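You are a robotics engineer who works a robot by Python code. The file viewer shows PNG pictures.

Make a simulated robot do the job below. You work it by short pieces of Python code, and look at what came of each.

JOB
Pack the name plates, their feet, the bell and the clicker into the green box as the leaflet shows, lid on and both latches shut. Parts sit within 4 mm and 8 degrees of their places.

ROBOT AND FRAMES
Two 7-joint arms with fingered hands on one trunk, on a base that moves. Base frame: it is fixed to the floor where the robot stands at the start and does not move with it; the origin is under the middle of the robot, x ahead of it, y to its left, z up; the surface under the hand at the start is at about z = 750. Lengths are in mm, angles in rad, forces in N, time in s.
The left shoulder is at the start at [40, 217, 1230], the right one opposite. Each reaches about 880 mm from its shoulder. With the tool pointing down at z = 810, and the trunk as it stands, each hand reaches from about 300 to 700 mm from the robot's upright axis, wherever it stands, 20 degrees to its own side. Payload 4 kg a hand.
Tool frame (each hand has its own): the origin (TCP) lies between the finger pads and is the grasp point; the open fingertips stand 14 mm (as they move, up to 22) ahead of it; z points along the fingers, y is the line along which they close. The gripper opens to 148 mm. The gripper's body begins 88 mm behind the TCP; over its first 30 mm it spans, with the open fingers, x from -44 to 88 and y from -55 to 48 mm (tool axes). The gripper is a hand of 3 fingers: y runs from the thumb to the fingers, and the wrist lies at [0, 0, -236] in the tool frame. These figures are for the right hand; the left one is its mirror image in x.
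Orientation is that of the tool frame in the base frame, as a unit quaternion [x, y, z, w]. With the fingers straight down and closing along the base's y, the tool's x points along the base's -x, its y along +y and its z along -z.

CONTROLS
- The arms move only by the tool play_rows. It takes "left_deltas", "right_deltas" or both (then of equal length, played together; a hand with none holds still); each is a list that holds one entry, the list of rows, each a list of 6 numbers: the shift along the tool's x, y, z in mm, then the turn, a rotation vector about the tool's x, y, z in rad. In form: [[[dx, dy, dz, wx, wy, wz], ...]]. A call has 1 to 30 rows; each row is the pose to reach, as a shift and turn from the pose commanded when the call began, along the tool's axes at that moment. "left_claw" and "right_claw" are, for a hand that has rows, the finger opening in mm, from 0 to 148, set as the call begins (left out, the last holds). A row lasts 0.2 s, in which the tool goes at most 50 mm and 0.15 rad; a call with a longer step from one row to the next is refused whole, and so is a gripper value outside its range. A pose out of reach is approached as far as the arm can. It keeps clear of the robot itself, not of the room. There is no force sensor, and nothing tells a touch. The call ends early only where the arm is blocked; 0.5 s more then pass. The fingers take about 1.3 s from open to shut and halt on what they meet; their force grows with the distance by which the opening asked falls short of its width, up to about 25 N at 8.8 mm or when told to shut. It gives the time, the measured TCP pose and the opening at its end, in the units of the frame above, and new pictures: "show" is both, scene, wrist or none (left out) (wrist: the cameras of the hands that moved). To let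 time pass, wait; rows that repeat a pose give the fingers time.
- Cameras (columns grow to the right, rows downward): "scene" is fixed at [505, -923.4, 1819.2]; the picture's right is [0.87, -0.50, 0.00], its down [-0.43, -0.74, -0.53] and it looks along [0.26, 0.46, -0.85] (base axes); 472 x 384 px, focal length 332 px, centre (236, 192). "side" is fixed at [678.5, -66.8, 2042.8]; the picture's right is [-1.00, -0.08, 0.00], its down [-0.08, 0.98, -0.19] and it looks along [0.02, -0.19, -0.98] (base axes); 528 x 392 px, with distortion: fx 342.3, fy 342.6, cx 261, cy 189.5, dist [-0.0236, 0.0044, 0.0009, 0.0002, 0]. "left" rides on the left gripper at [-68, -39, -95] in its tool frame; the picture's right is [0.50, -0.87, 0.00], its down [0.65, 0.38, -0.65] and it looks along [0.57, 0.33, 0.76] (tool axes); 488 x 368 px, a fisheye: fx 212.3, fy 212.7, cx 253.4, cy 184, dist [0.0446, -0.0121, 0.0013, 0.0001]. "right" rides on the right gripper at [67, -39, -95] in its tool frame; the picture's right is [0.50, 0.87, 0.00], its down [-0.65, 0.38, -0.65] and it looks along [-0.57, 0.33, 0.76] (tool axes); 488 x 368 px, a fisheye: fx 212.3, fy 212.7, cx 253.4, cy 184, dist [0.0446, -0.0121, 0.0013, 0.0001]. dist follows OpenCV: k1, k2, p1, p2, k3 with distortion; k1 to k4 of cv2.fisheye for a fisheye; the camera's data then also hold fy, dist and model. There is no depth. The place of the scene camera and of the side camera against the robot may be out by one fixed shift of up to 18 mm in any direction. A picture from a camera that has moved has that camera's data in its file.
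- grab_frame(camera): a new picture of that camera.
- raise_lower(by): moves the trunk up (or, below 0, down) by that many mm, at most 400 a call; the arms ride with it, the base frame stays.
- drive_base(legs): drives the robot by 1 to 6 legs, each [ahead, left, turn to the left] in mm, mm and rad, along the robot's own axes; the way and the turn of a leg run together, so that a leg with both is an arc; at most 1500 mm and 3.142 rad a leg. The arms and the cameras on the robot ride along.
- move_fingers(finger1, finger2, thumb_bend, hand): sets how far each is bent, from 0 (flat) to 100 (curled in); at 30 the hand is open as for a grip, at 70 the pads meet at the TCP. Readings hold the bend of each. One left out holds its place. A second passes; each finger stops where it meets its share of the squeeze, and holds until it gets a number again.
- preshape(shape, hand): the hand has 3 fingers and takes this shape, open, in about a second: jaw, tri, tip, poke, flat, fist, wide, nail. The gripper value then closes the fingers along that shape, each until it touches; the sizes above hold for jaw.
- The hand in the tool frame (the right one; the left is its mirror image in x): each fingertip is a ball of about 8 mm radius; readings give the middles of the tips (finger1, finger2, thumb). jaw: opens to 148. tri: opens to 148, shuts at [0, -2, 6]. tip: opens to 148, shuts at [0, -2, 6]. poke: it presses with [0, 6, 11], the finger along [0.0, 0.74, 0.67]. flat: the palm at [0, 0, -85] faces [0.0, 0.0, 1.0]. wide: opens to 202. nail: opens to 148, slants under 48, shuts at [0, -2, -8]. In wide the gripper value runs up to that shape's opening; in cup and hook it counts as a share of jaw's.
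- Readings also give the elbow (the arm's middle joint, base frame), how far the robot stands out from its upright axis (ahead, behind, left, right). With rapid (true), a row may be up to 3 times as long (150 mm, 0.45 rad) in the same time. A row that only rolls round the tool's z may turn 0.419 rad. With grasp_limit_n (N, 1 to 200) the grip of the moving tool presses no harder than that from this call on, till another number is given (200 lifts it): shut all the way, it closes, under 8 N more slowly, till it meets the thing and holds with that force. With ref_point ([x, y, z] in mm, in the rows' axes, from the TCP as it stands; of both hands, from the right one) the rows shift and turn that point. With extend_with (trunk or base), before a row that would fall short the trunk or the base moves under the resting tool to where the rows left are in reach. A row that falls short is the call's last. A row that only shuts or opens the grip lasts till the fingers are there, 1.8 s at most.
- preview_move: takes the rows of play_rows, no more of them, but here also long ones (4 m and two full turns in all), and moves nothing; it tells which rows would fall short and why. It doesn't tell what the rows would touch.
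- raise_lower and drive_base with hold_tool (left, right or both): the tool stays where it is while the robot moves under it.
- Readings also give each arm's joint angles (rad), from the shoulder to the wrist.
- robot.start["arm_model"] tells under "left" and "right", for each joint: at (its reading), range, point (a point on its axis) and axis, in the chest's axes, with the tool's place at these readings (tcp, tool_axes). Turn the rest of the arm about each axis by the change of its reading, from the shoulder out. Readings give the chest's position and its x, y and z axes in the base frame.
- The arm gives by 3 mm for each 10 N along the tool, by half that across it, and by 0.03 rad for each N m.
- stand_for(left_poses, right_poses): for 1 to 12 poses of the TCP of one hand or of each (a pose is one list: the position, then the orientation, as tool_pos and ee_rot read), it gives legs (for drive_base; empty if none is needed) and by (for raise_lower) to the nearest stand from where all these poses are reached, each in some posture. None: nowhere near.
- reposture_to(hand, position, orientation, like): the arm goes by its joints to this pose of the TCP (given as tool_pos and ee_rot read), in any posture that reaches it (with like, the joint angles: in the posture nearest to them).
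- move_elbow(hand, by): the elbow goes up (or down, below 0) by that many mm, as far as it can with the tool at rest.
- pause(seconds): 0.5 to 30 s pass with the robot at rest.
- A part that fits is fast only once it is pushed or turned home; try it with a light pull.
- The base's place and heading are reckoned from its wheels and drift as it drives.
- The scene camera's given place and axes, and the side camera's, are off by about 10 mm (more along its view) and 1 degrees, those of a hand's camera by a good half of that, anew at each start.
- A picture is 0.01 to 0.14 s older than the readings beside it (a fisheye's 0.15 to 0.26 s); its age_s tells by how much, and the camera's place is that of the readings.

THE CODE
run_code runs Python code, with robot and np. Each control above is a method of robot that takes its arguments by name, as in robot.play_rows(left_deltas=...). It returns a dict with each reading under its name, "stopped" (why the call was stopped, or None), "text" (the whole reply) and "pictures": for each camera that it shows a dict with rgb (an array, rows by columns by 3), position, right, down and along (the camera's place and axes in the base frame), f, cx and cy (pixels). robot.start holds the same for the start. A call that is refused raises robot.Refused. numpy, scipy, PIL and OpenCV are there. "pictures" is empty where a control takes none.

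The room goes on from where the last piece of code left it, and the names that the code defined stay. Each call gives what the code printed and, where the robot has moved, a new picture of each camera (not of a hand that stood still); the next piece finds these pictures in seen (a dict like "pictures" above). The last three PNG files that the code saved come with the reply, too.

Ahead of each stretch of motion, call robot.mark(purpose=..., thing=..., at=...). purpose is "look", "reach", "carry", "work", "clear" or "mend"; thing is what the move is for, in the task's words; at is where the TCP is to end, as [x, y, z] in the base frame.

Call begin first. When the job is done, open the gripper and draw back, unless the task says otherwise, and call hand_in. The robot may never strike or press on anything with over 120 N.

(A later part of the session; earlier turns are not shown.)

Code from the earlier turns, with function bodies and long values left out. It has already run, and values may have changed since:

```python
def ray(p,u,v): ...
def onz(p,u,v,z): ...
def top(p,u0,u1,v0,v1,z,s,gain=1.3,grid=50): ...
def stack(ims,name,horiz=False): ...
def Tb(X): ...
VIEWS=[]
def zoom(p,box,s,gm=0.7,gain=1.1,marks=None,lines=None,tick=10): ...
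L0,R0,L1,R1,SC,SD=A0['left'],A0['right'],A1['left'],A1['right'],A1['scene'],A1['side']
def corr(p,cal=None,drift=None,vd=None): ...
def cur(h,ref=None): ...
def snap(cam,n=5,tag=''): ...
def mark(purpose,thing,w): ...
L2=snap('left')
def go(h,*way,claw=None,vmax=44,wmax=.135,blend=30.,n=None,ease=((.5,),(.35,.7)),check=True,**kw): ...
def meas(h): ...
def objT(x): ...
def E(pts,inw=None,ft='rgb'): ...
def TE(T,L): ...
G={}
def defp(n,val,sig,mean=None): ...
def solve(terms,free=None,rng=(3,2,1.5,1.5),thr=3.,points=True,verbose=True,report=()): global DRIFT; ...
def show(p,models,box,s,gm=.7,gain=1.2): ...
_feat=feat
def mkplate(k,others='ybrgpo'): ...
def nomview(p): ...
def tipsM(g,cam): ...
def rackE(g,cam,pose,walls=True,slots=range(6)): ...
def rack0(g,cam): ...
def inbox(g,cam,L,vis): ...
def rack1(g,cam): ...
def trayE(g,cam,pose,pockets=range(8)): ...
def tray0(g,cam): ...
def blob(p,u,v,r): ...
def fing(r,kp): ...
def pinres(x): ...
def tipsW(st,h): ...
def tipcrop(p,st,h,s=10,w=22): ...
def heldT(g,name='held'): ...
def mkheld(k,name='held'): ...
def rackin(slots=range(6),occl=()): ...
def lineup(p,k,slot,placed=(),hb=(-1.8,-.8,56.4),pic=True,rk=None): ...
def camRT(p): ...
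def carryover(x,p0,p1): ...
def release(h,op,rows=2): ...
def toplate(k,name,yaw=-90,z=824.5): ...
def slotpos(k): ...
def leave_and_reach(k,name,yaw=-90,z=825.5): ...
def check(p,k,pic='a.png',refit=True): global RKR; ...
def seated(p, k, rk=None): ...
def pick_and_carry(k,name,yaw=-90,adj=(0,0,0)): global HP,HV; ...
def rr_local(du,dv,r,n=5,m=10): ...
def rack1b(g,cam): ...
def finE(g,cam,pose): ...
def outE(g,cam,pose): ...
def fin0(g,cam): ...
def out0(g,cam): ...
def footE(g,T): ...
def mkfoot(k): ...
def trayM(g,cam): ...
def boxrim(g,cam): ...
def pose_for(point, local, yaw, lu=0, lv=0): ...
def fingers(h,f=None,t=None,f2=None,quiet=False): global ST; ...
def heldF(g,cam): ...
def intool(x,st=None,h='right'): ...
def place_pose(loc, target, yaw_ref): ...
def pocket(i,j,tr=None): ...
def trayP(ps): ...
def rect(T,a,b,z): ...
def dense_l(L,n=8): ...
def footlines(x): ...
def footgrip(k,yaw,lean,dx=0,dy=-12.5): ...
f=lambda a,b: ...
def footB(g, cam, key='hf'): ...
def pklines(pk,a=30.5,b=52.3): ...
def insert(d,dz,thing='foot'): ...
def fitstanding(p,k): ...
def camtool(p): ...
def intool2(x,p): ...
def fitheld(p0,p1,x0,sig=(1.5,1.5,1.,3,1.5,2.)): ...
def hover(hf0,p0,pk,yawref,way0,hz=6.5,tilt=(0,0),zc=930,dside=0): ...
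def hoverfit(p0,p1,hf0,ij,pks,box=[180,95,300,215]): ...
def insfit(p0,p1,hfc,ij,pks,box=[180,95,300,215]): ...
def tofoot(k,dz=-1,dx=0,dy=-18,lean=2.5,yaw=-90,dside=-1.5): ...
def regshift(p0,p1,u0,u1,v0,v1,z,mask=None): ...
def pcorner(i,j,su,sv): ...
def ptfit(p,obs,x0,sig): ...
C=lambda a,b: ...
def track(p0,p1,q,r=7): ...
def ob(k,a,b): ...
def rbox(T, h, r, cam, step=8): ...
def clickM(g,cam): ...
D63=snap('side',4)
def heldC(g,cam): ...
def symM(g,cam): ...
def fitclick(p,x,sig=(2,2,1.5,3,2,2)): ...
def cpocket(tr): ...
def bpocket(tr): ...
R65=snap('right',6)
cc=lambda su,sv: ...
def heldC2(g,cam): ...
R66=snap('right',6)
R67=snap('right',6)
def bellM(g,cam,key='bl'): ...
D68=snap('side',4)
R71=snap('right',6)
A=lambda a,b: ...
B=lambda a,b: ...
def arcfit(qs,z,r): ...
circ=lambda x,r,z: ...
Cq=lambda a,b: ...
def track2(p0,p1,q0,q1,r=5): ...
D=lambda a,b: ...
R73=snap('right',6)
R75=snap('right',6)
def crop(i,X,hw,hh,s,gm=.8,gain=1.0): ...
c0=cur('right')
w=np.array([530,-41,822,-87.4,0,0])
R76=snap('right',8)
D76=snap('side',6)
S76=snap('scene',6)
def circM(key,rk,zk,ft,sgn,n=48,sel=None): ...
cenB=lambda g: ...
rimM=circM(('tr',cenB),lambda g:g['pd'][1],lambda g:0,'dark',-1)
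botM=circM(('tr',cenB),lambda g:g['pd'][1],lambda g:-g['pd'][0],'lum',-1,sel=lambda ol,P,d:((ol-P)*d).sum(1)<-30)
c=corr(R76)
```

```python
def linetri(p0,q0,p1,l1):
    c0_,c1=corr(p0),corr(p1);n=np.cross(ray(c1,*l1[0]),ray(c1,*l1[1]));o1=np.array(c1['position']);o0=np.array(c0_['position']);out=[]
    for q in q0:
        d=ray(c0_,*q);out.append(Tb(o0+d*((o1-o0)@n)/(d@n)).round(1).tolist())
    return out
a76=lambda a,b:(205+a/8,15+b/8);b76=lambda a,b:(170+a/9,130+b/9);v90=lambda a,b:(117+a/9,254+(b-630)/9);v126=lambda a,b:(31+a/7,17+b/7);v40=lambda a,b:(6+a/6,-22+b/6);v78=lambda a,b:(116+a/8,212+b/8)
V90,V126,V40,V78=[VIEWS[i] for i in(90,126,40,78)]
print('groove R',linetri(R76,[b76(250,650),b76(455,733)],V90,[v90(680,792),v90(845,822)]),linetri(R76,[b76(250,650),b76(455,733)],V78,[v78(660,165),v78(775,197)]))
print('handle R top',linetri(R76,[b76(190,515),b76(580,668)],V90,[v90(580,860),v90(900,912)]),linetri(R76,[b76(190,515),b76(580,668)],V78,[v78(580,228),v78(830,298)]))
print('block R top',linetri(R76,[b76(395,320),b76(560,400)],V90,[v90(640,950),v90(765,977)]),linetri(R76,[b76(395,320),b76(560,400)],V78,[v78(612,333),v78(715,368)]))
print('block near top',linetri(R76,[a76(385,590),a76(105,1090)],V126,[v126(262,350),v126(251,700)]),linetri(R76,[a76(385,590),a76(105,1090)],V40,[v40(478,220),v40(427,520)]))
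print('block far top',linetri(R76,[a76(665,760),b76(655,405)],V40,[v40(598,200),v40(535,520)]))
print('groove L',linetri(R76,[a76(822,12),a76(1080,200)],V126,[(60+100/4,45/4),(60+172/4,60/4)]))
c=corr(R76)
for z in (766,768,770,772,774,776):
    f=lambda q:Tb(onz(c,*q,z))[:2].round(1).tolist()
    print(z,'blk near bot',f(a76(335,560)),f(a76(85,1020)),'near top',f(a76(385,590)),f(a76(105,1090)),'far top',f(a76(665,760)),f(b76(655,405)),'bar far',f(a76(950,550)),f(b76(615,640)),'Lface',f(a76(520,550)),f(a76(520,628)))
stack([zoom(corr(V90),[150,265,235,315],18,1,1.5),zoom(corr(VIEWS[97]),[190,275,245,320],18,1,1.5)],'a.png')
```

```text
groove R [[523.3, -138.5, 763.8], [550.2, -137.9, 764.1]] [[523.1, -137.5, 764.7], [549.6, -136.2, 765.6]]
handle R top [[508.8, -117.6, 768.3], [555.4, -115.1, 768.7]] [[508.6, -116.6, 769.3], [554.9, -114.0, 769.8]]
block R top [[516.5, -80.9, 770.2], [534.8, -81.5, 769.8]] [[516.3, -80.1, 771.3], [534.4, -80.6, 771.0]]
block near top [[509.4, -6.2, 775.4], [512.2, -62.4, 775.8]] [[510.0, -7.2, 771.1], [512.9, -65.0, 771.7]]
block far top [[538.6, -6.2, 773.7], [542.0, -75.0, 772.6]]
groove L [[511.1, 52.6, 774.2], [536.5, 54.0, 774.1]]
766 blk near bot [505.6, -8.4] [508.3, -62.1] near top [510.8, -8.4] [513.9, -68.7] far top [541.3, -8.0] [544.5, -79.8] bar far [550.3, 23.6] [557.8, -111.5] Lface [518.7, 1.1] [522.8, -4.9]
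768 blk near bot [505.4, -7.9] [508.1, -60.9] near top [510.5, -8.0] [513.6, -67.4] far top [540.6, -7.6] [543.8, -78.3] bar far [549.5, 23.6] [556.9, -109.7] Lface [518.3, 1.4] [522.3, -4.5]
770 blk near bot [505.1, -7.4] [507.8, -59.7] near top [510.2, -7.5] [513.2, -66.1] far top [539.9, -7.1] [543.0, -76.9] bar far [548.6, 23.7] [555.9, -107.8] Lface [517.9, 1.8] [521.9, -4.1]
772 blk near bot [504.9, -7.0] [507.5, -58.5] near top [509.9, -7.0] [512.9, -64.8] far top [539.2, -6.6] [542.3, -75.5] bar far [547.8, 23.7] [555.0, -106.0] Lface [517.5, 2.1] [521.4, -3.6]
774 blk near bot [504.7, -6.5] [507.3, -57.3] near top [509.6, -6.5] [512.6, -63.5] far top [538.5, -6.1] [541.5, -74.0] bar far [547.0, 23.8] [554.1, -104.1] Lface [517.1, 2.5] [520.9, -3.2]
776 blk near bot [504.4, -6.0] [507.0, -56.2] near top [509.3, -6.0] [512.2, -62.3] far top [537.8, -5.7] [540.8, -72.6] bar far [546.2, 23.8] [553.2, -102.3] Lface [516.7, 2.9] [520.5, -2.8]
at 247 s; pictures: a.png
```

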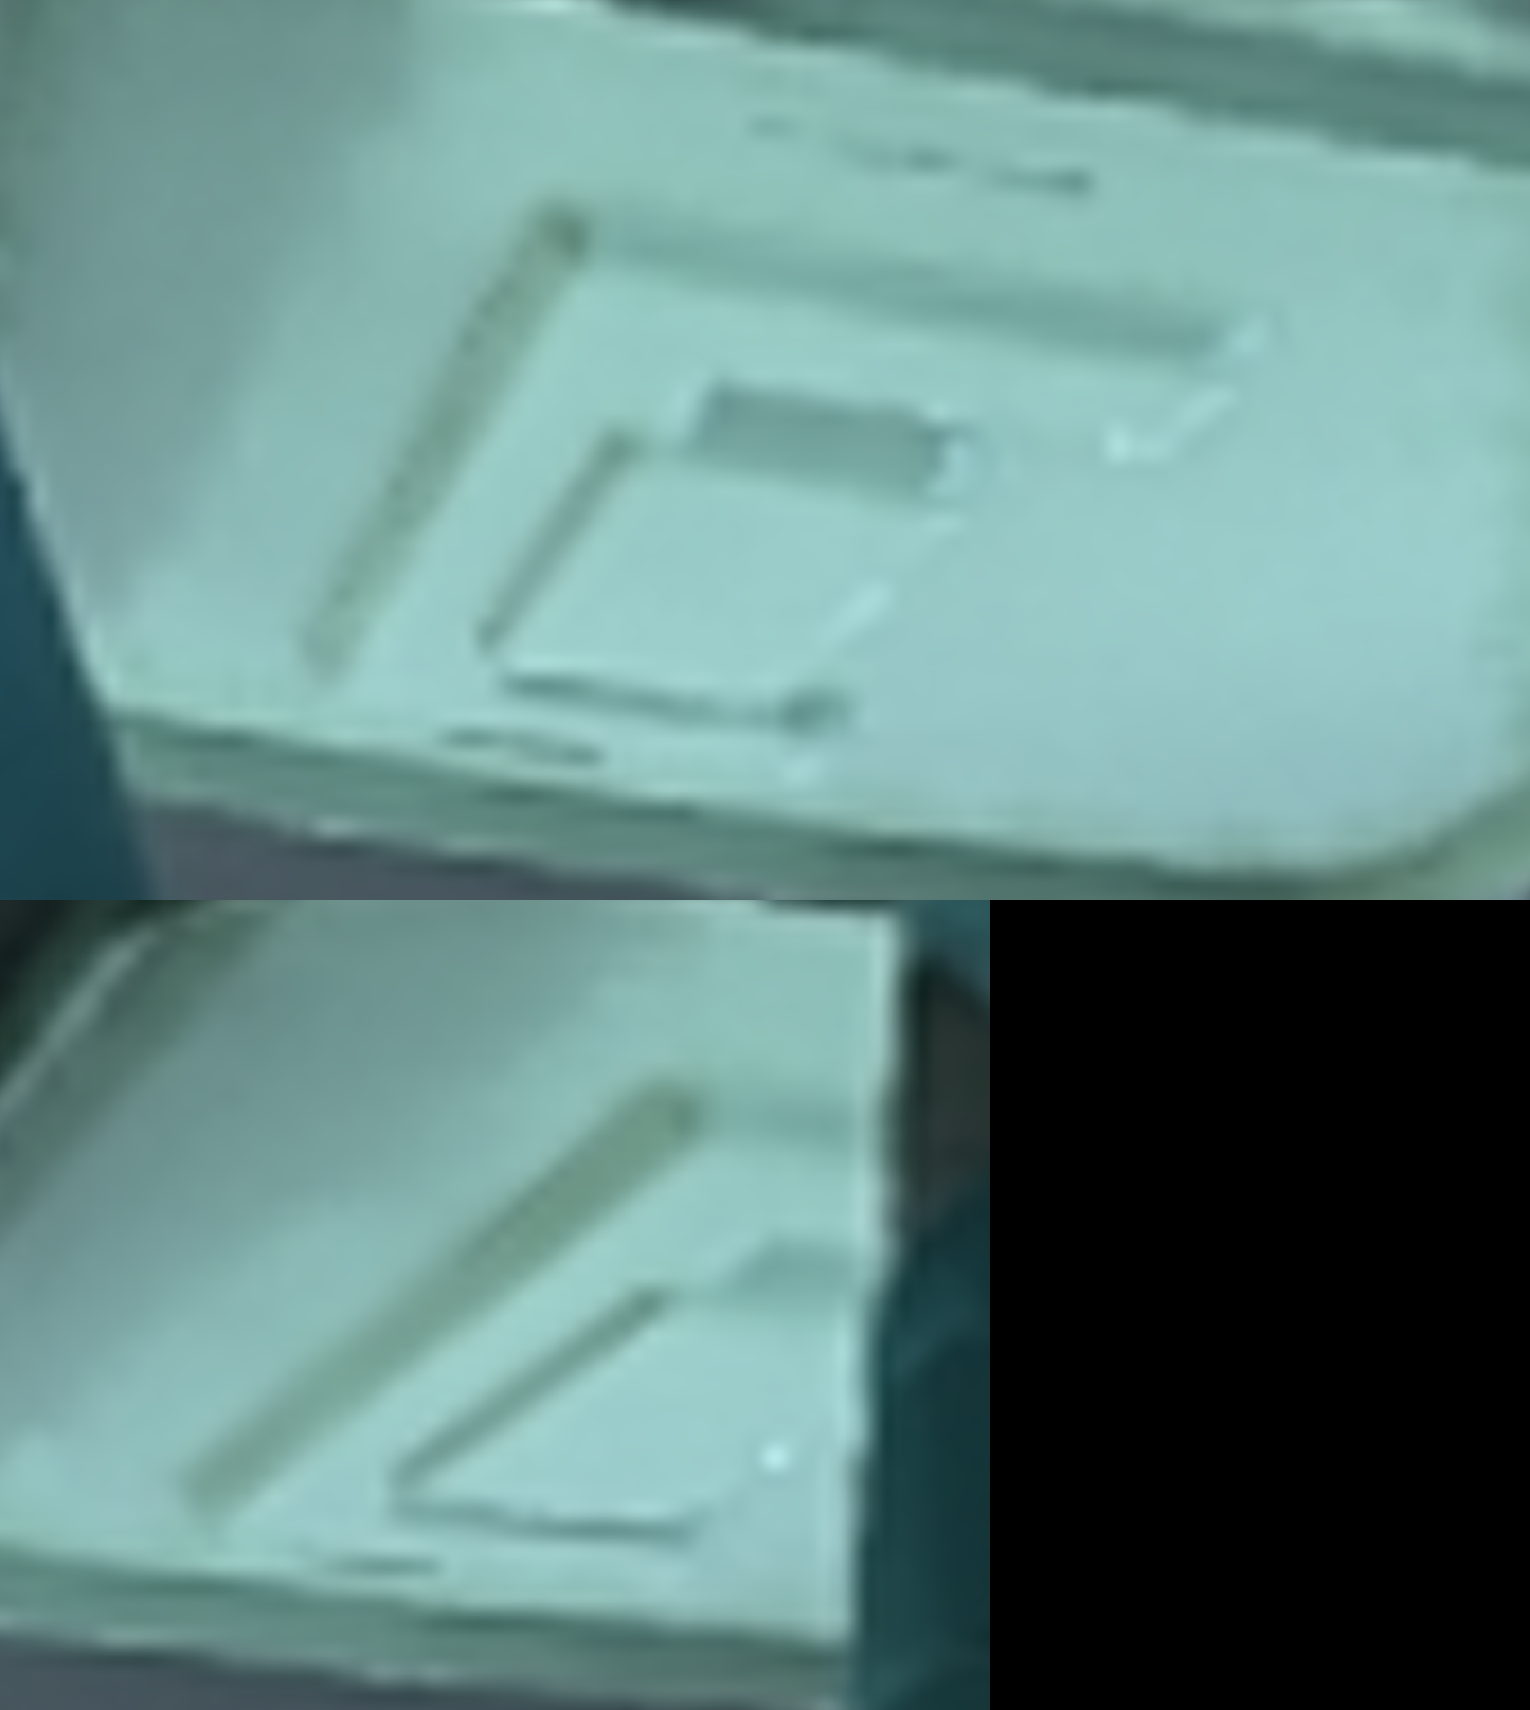

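```python
def lidT(g,key='lid'): return objT(g[key])   # origin: centre of the lid's underside
def lidM(g,cam):
    du,dv,r,h,rb=g['ldim'];T=lidT(g);L=[];vis=[];o=np.array(cam['position']);c0_=T(np.zeros(3));Rl=(T(np.eye(3))-c0_).T;ol=(o-c0_)@Rl
    for P,N in rr_local(du-2*rb,dv-2*rb,r-rb,7,22):
        P=P+[0,0,h-rb];N=np.broadcast_to(N,P.shape);t=np.cross(N,[0,0,1.]);w=P-ol;n=np.cross(t,w);n/=np.linalg.norm(n,axis=1)[:,None];n*=-np.sign((n*N).sum(1))[:,None]
        L.append((P+n*rb,-n,'green'));vis.append(((w*N).sum(1)<-15)&((np.abs(P[:,0])>47)|(np.abs(P[:,1])<100)|(n[:,2]>.75)))
    return TE(T,L),np.concatenate(vis)
```

```text
at 247 s; pictures: none, as the robot has not moved
```

```python
import inspect
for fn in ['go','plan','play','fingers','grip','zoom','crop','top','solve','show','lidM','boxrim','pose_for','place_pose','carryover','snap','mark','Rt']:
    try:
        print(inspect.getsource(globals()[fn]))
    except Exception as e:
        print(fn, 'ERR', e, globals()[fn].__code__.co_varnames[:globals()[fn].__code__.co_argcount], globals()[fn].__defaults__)
print(cur('right'), meas('right'))
print(list(_feat.keys()) if isinstance(_feat,dict) else _feat)
```

```text
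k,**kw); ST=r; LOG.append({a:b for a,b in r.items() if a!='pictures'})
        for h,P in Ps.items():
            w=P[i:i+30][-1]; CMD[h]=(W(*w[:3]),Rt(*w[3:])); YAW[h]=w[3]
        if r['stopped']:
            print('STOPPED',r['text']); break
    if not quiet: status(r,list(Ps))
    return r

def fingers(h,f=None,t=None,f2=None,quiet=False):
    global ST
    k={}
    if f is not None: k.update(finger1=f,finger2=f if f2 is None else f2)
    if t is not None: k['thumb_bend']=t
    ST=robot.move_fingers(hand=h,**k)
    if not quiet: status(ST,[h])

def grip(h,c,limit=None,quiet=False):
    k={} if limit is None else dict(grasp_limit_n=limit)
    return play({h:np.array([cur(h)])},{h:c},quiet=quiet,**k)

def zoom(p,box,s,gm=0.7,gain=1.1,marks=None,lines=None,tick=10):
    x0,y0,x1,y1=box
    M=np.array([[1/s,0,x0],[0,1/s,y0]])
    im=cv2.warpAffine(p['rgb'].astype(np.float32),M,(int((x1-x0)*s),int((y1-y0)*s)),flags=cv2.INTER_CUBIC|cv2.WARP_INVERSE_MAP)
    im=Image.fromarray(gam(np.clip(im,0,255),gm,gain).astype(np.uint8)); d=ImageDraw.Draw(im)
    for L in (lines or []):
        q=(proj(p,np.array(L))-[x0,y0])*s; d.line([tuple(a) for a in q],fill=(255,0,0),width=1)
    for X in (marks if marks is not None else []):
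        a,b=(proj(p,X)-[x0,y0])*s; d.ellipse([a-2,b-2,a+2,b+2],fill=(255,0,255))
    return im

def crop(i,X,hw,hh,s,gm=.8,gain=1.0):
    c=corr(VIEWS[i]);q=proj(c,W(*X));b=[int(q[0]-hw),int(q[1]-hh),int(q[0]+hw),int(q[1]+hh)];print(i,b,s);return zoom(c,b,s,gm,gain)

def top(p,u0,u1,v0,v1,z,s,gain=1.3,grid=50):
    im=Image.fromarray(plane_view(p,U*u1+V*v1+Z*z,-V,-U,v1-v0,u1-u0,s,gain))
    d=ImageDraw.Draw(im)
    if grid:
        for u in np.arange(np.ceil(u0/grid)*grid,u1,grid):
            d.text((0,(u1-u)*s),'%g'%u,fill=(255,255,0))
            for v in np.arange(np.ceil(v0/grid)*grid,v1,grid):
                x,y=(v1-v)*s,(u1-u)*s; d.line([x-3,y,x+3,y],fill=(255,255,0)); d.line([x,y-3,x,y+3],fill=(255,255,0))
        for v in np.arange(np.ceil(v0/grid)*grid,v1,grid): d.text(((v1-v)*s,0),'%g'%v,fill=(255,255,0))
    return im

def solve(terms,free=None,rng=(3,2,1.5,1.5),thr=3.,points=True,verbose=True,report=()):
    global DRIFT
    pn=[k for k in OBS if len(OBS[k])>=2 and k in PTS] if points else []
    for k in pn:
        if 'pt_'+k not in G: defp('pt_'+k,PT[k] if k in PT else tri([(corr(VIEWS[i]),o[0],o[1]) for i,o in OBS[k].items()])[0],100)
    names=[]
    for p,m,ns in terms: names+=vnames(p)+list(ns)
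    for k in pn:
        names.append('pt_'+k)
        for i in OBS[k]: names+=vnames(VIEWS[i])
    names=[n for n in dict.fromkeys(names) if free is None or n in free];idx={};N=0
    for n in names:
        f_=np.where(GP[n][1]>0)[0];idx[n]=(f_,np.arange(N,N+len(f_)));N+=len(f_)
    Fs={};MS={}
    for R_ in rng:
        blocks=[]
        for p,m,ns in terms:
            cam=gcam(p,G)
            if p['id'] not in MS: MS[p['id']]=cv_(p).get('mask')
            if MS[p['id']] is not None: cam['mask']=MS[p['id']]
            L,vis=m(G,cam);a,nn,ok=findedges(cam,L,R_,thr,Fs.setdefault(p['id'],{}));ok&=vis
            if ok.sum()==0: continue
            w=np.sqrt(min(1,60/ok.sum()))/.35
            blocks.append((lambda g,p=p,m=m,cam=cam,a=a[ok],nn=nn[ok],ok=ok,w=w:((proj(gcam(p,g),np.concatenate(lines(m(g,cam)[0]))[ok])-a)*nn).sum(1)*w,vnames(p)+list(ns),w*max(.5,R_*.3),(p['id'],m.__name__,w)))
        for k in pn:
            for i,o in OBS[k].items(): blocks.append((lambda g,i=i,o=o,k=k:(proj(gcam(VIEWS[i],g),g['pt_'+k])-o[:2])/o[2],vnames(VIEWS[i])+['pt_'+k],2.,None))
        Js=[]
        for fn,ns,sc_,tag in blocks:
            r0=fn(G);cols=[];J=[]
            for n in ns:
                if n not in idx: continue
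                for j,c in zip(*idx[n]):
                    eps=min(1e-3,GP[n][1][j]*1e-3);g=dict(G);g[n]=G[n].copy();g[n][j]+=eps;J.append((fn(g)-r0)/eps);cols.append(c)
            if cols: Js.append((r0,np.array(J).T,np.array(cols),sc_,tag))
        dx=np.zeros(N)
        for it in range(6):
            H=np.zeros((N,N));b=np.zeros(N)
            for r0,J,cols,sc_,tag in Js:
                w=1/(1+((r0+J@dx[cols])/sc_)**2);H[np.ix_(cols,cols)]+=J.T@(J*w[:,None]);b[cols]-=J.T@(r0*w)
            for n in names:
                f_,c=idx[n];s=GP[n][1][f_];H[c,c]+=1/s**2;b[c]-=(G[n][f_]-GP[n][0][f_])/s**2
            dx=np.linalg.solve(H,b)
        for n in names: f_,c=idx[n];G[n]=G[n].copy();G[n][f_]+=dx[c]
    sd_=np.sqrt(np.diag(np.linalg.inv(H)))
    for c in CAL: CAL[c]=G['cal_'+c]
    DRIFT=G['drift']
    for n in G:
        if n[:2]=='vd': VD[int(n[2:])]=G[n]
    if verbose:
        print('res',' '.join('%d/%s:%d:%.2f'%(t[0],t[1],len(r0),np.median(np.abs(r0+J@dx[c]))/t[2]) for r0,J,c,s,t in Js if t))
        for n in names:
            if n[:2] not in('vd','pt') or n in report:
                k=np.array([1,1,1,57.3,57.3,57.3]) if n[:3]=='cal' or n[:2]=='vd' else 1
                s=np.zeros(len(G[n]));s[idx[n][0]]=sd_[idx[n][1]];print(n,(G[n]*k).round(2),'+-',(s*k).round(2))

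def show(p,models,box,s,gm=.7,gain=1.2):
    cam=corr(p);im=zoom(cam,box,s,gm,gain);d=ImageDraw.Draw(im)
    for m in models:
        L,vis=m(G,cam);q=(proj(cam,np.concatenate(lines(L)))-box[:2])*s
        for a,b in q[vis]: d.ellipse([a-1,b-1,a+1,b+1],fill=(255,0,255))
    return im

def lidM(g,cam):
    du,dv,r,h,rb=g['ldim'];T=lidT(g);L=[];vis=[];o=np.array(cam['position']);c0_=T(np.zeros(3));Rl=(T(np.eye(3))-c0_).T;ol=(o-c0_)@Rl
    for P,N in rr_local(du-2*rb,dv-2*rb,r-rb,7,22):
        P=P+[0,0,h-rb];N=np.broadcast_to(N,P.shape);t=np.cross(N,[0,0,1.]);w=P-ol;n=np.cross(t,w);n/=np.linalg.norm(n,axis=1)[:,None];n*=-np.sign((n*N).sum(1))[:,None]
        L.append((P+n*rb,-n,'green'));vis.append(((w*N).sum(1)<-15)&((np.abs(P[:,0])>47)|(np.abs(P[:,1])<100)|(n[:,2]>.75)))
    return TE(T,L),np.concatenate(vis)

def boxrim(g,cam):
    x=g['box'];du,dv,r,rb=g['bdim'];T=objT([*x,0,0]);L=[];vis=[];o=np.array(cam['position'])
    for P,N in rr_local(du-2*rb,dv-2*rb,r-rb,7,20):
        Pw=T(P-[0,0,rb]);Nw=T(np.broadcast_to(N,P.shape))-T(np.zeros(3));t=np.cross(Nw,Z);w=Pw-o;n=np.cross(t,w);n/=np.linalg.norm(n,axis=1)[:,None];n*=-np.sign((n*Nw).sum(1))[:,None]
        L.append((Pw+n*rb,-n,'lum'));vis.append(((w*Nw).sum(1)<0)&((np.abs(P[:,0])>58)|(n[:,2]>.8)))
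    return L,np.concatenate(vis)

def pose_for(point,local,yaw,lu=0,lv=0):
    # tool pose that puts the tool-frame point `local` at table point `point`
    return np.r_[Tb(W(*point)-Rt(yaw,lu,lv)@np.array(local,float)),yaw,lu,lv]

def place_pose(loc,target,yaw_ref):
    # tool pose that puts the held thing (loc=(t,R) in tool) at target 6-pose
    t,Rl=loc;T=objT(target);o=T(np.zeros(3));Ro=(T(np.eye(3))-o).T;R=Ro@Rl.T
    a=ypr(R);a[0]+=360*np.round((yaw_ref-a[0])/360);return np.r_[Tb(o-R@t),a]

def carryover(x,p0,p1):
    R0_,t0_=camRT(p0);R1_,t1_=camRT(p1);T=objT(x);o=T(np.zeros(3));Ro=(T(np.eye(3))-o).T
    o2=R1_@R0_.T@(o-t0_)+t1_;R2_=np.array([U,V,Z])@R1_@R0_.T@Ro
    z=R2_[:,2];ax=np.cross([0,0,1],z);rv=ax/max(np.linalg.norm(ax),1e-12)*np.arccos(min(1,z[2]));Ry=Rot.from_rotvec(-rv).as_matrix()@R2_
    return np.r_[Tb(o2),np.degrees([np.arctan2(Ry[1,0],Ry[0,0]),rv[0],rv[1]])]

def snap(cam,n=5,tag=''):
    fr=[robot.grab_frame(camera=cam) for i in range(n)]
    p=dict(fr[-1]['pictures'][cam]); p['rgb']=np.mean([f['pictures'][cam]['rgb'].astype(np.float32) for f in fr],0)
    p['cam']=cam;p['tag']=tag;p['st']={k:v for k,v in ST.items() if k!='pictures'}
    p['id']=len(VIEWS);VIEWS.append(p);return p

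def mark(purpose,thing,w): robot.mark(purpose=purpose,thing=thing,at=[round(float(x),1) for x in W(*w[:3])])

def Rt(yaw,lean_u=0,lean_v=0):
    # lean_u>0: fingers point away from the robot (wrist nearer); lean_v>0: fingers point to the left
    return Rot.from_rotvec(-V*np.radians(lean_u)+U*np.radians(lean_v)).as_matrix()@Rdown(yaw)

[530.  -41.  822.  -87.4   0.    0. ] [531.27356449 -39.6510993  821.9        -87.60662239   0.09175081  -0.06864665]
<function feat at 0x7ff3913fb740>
at 247 s; pictures: none, as the robot has not moved
```

```python
print(R76['id'],D76['id'],S76['id'])
a=zoom(corr(R76),[0,0,488,368],2.2,.8,1.1);a.save('a.png')
b=top(corr(D76),380,880,-250,200,772,2.0);b.save('b.png')
zoom(corr(S76),[150,60,400,260],4,.8,1.1).save('c.png')
```

```text
151 152 153
at 247 s; pictures: a.png, b.png, c.png
```

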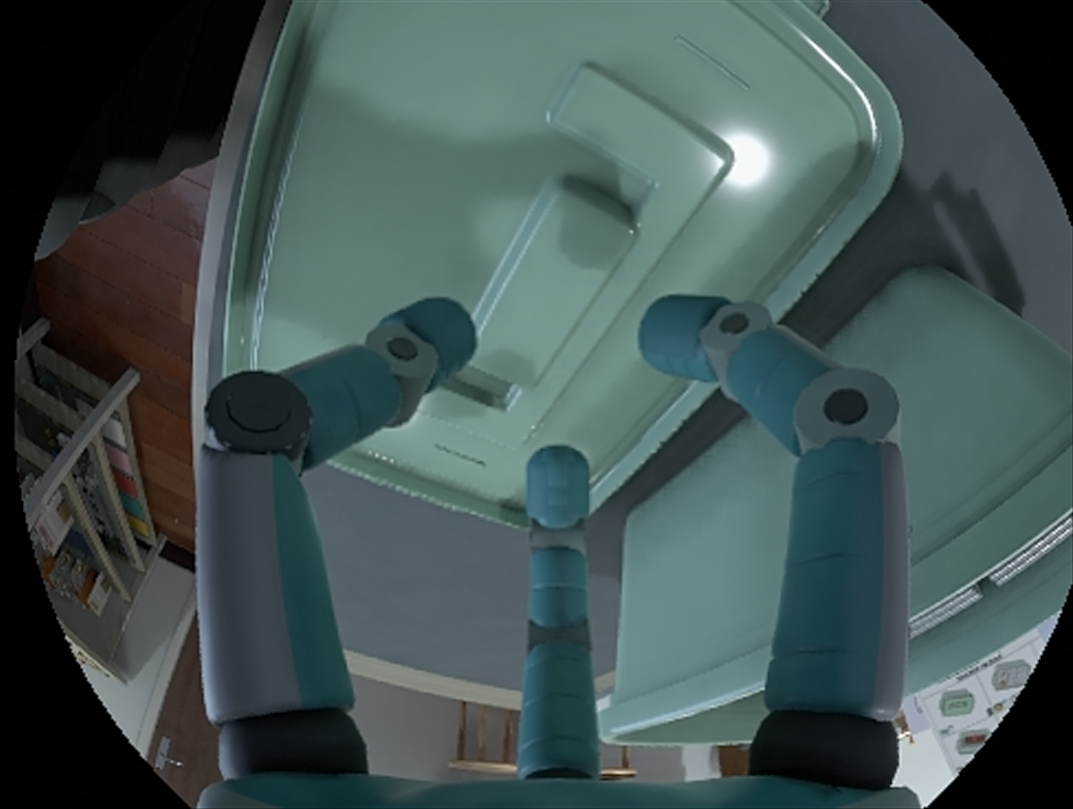

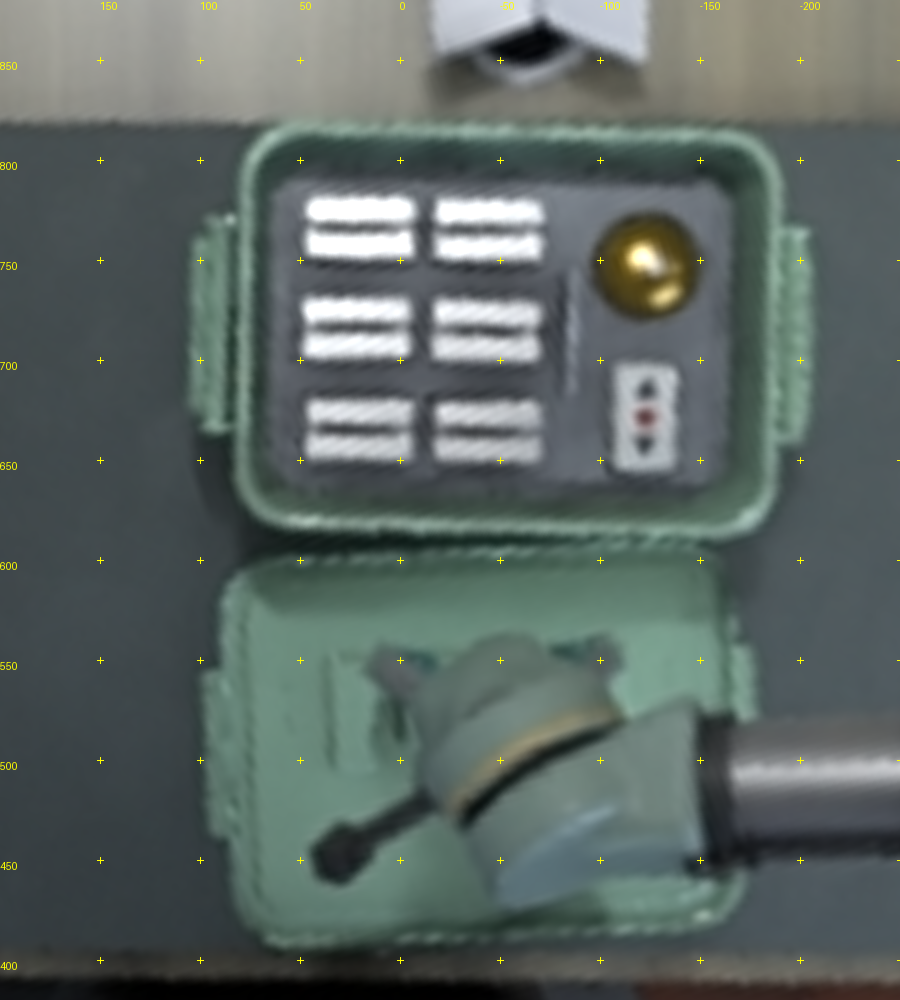

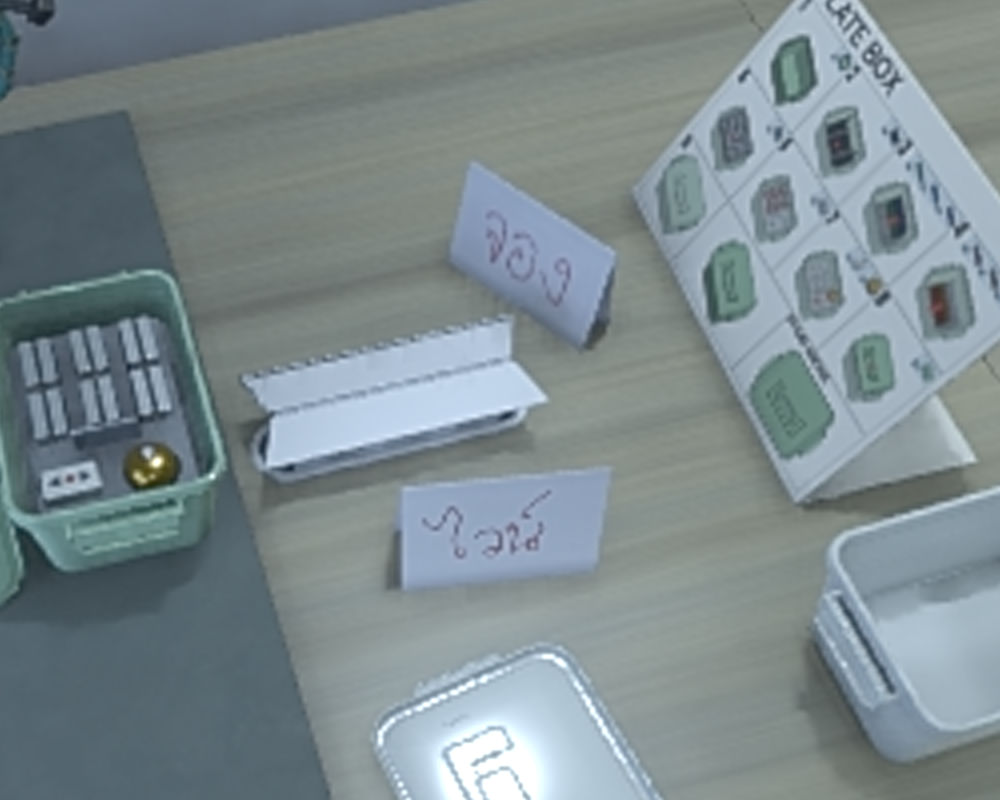

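```python
zoom(corr(R76),[170,0,390,230],5,.9,1.2).save('a.png')
for i,p in enumerate(VIEWS):
    if p['cam'] in('left','right'):
        c=corr(p);print(i,p['cam'][0],Tb(np.array(c['position'])).round(0),end=' | ')
top(corr(R76),400,620,-190,110,769,4,1.5,grid=20).save('b.png')
```

```text
0 l [ 659.  -24. 1181.] | 1 r [ 381. -421. 1186.] | 6 l [ 517.   71. 1180.] | 7 r [ 349. -383. 1186.] | 8 l [ 658.  -25. 1072.] | 9 r [ 382. -421. 1078.] | 10 l [ 763.  317. 1009.] | 13 l [768. 330. 920.] | 14 l [768. 329. 919.] | 15 l [767. 329. 979.] | 18 r [ 381. -419. 1078.] | 19 l [778.   0. 990.] | 22 r [ 381. -420. 1076.] | 23 l [778.  -4. 918.] | 24 l [ 776.    2. 1019.] | 26 l [575. 224. 967.] | 27 r [ 608. -245. 1039.] | 28 l [-53. -51. -94.] | 29 l [-53. -51. -94.] | 30 l [-53. -51. -94.] | 31 l [-53. -51. -94.] | 32 l [-53. -51. -94.] | 33 r [ 76. -22. -96.] | 34 r [ 76. -22. -96.] | 37 r [ 609. -245.  920.] | 38 r [ 609. -245.  919.] | 39 r [ 608. -246.  949.] | 40 r [689.  30. 993.] | 41 r [683.  26. 940.] | 42 r [686.  26. 920.] | 43 r [ 476. -254.  917.] | 44 r [ 474. -254.  918.] | 45 r [708.  25. 992.] | 46 r [705.  25. 937.] | 47 r [706.  26. 927.] | 48 r [706.  26. 928.] | 49 r [705.  26. 966.] | 50 r [ 672. -250.  921.] | 51 r [ 672. -249.  921.] | 52 r [728.  27. 994.] | 53 r [725.  21. 941.] | 54 r [727.  21. 930.] | 55 r [725.  20. 969.] | 56 r [ 616. -394.  965.] | 57 r [ 616. -393.  920.] | 58 r [ 706. -113.  992.] | 59 r [ 702. -115.  941.] | 60 r [ 702. -113.  926.] | 61 r [ 702. -114.  966.] | 62 r [ 815. -387.  920.] | 63 r [ 815. -387.  919.] | 64 r [ 722. -115.  992.] | 65 r [ 721. -115.  939.] | 66 r [ 719. -115.  927.] | 67 r [ 718. -115.  966.] | 68 r [ 485. -393.  921.] | 69 r [ 482. -392.  921.] | 70 r [ 741. -114.  991.] | 71 r [ 737. -115.  941.]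 | 72 r [ 738. -114.  928.] | 73 r [ 740. -115. 1019.] | 76 l [574. 226. 968.] | 77 l [571. 223. 885.] | 78 r [ 602. -391.  944.] | 80 l [571. 221. 884.] | 81 l [ 777. -106.  989.] | 84 l [ 779. -106.  957.] | 85 l [ 779. -104. 1020.] | 86 l [ 733.  255. 1031.] | 89 r [ 612. -392.  875.] | 90 r [ 612. -392.  875.] | 93 r [ 611. -392.  877.] | 94 r [709. -45. 963.] | 95 r [706. -48. 954.] | 96 r [706. -47. 953.] | 97 r [ 679. -385.  875.] | 99 r [ 680. -382.  876.] | 100 r [ 698. -107.  960.] | 101 r [ 700. -108.  955.] | 102 r [ 699. -107.  953.] | 103 r [ 700. -107.  953.] | 104 r [ 685. -245.  876.] | 105 r [ 686. -245.  875.] | 106 r [730.  32. 962.] | 107 r [731.  35. 952.] | 108 r [730.  34. 949.] | 109 r [730.  35. 949.] | 110 r [ 753. -245.  875.] | 111 r [ 753. -245.  875.] | 112 r [730.  93. 961.] | 113 r [730.  92. 952.] | 114 r [731.  94. 951.] | 115 r [ 494. -248.  875.] | 117 r [ 494. -248.  879.] | 118 r [697.  42. 964.] | 119 r [698.  41. 957.] | 120 r [696.  40. 954.] | 121 r [696.  40. 955.] | 122 r [ 426. -253.  880.] | 124 r [ 426. -254.  878.] | 125 r [ 426. -254.  878.] | 126 r [693.  94. 966.] | 127 r [693.  94. 966.] | 130 r [701.  96. 964.] | 131 r [701.  97. 957.] | 132 r [701.  97. 956.] | 133 r [ 545. -442.  873.] | 135 r [ 545. -441.  875.] | 136 r [749. -88. 960.] | 137 r [744. -88. 951.] | 138 r [746. -88. 952.] | 139 r [ 483. -416.  873.] | 141 r [ 483. -416.  873.] | 142 r [ 482. -417.  886.] | 143 r [686. -59. 958.] | 144 r [683. -60. 950.] | 147 r [684. -60. 951.] | 148 r [684. -60. 951.] | 149 r [684. -60. 951.] | 151 r [488.  28. 916.] |
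at 247 s; pictures: a.png, b.png
```

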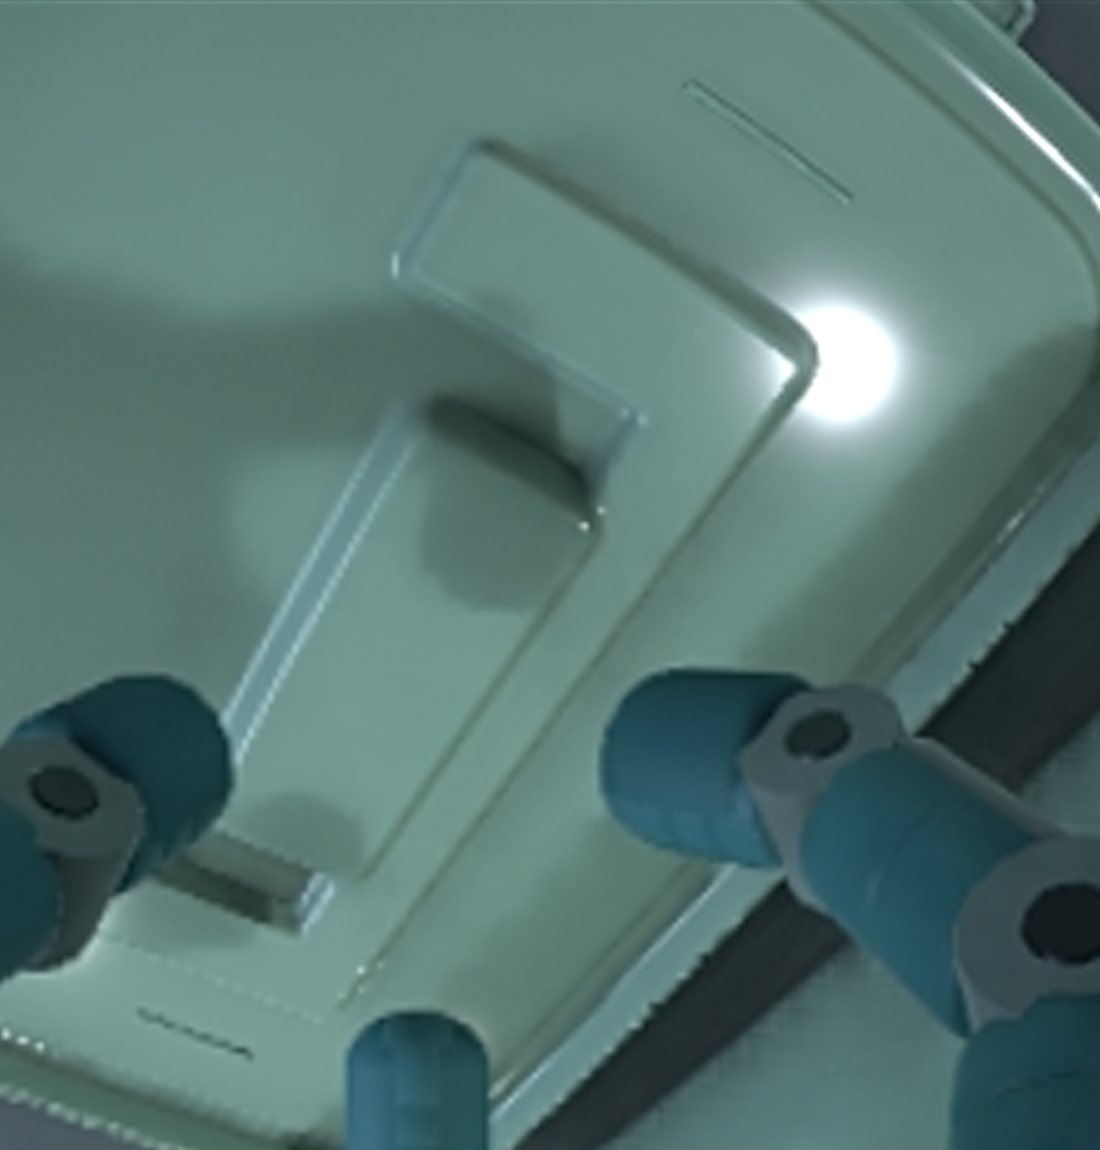

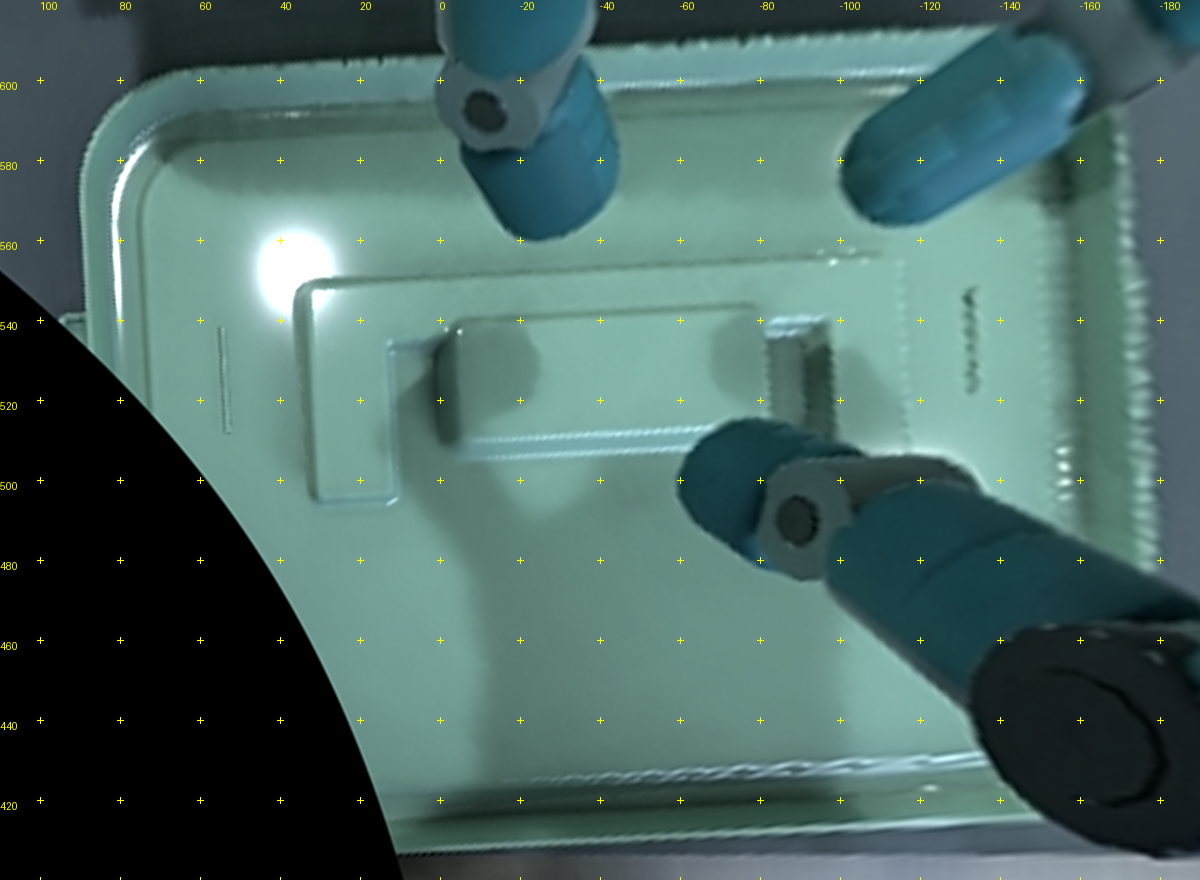

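```python
defp('lid',[508,-41,761.4,2.6,0,0],[10,10,.01,3,0,0])
defp('ldim',[195,255,31,13,2.5],[5,5,4,2,.01])
print(L1['id'],L2['id'],D63['id'])
ims=[show(R76,[lidM],[80,0,430,260],2.5),show(L1,[lidM],[0,0,488,368],1.8),show(L2,[lidM],[0,0,488,368],1.8)]
stack(ims,'a.png',False)
```

```text
0 8 134
at 247 s; pictures: a.png
```

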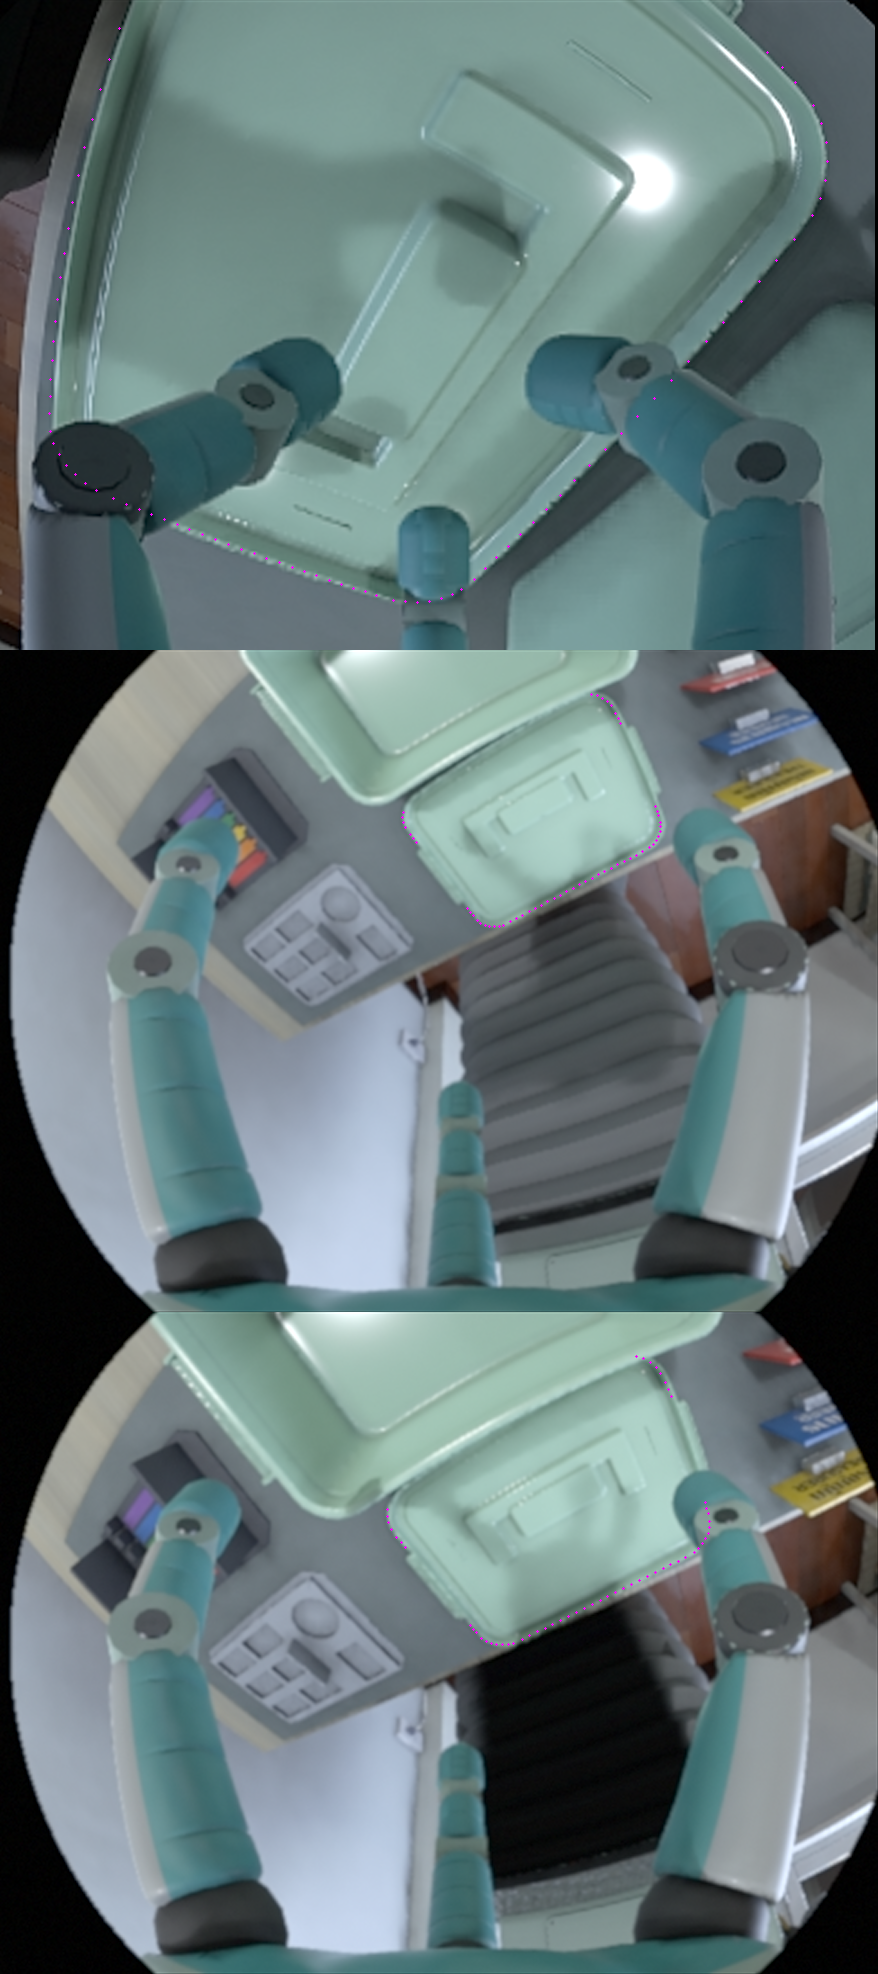

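```python
terms=[(p,lidM,['lid','ldim']) for p in [R76,L1,L2,VIEWS[78],VIEWS[58],VIEWS[26],VIEWS[76],VIEWS[19],VIEWS[24]]]
fr=['lid','ldim']+['vd%d'%p['id'] for p,_,_ in terms]
solve(terms,free=fr,points=False,thr=6,rng=(3,2,1.5,1.5))
print({k:(G[k]*[1,1,1,57.3,57.3,57.3]).round(2) for k in fr[2:]})
ims=[show(R76,[lidM],[80,0,430,260],3),show(VIEWS[78],[lidM],[0,0,488,368],2.1)]
stack(ims,'a.png',False)
ims=[show(VIEWS[i],[lidM],[0,0,488,368],1.8) for i in (58,26,24)]
stack(ims,'b.png',False)
```

```text
res 151/lidM:60:0.10 0/lidM:57:0.08 8/lidM:44:0.10 78/lidM:28:0.15 58/lidM:24:0.08 26/lidM:12:0.27 76/lidM:10:0.12 19/lidM:25:0.09 24/lidM:26:0.15
lid [508.44 -43.49 761.4    3.02   0.     0.  ] +- [0.37 0.34 0.01 0.08 0.   0.  ]
ldim [194.94 258.47  30.94  14.53   2.5 ] +- [0.4  0.45 0.37 0.46 0.01]
{'vd151': array([-0.34,  0.15,  2.18, -0.06, -0.06, -0.02]), 'vd0': array([ 0.2 , -0.16, -0.32, -0.03, -0.13,  0.05]), 'vd8': array([ 0.08, -0.18, -0.  , -0.12, -0.05, -0.04]), 'vd78': array([-0.4 , -0.01,  0.44,  0.14,  0.04,  0.1 ]), 'vd58': array([ 0.27,  0.17, -0.34,  0.05, -0.15, -0.03]), 'vd26': array([-0.18,  0.37, -0.04,  0.11,  0.02, -0.04]), 'vd76': array([ 0.35,  0.18, -0.49,  0.12, -0.16,  0.05]), 'vd19': array([-0.01, -0.19, -0.8 , -0.04, -0.25,  0.07]), 'vd24': array([ 0.01, -0.32, -0.72, -0.12, -0.22,  0.08])}
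at 247 s; pictures: a.png, b.png
```

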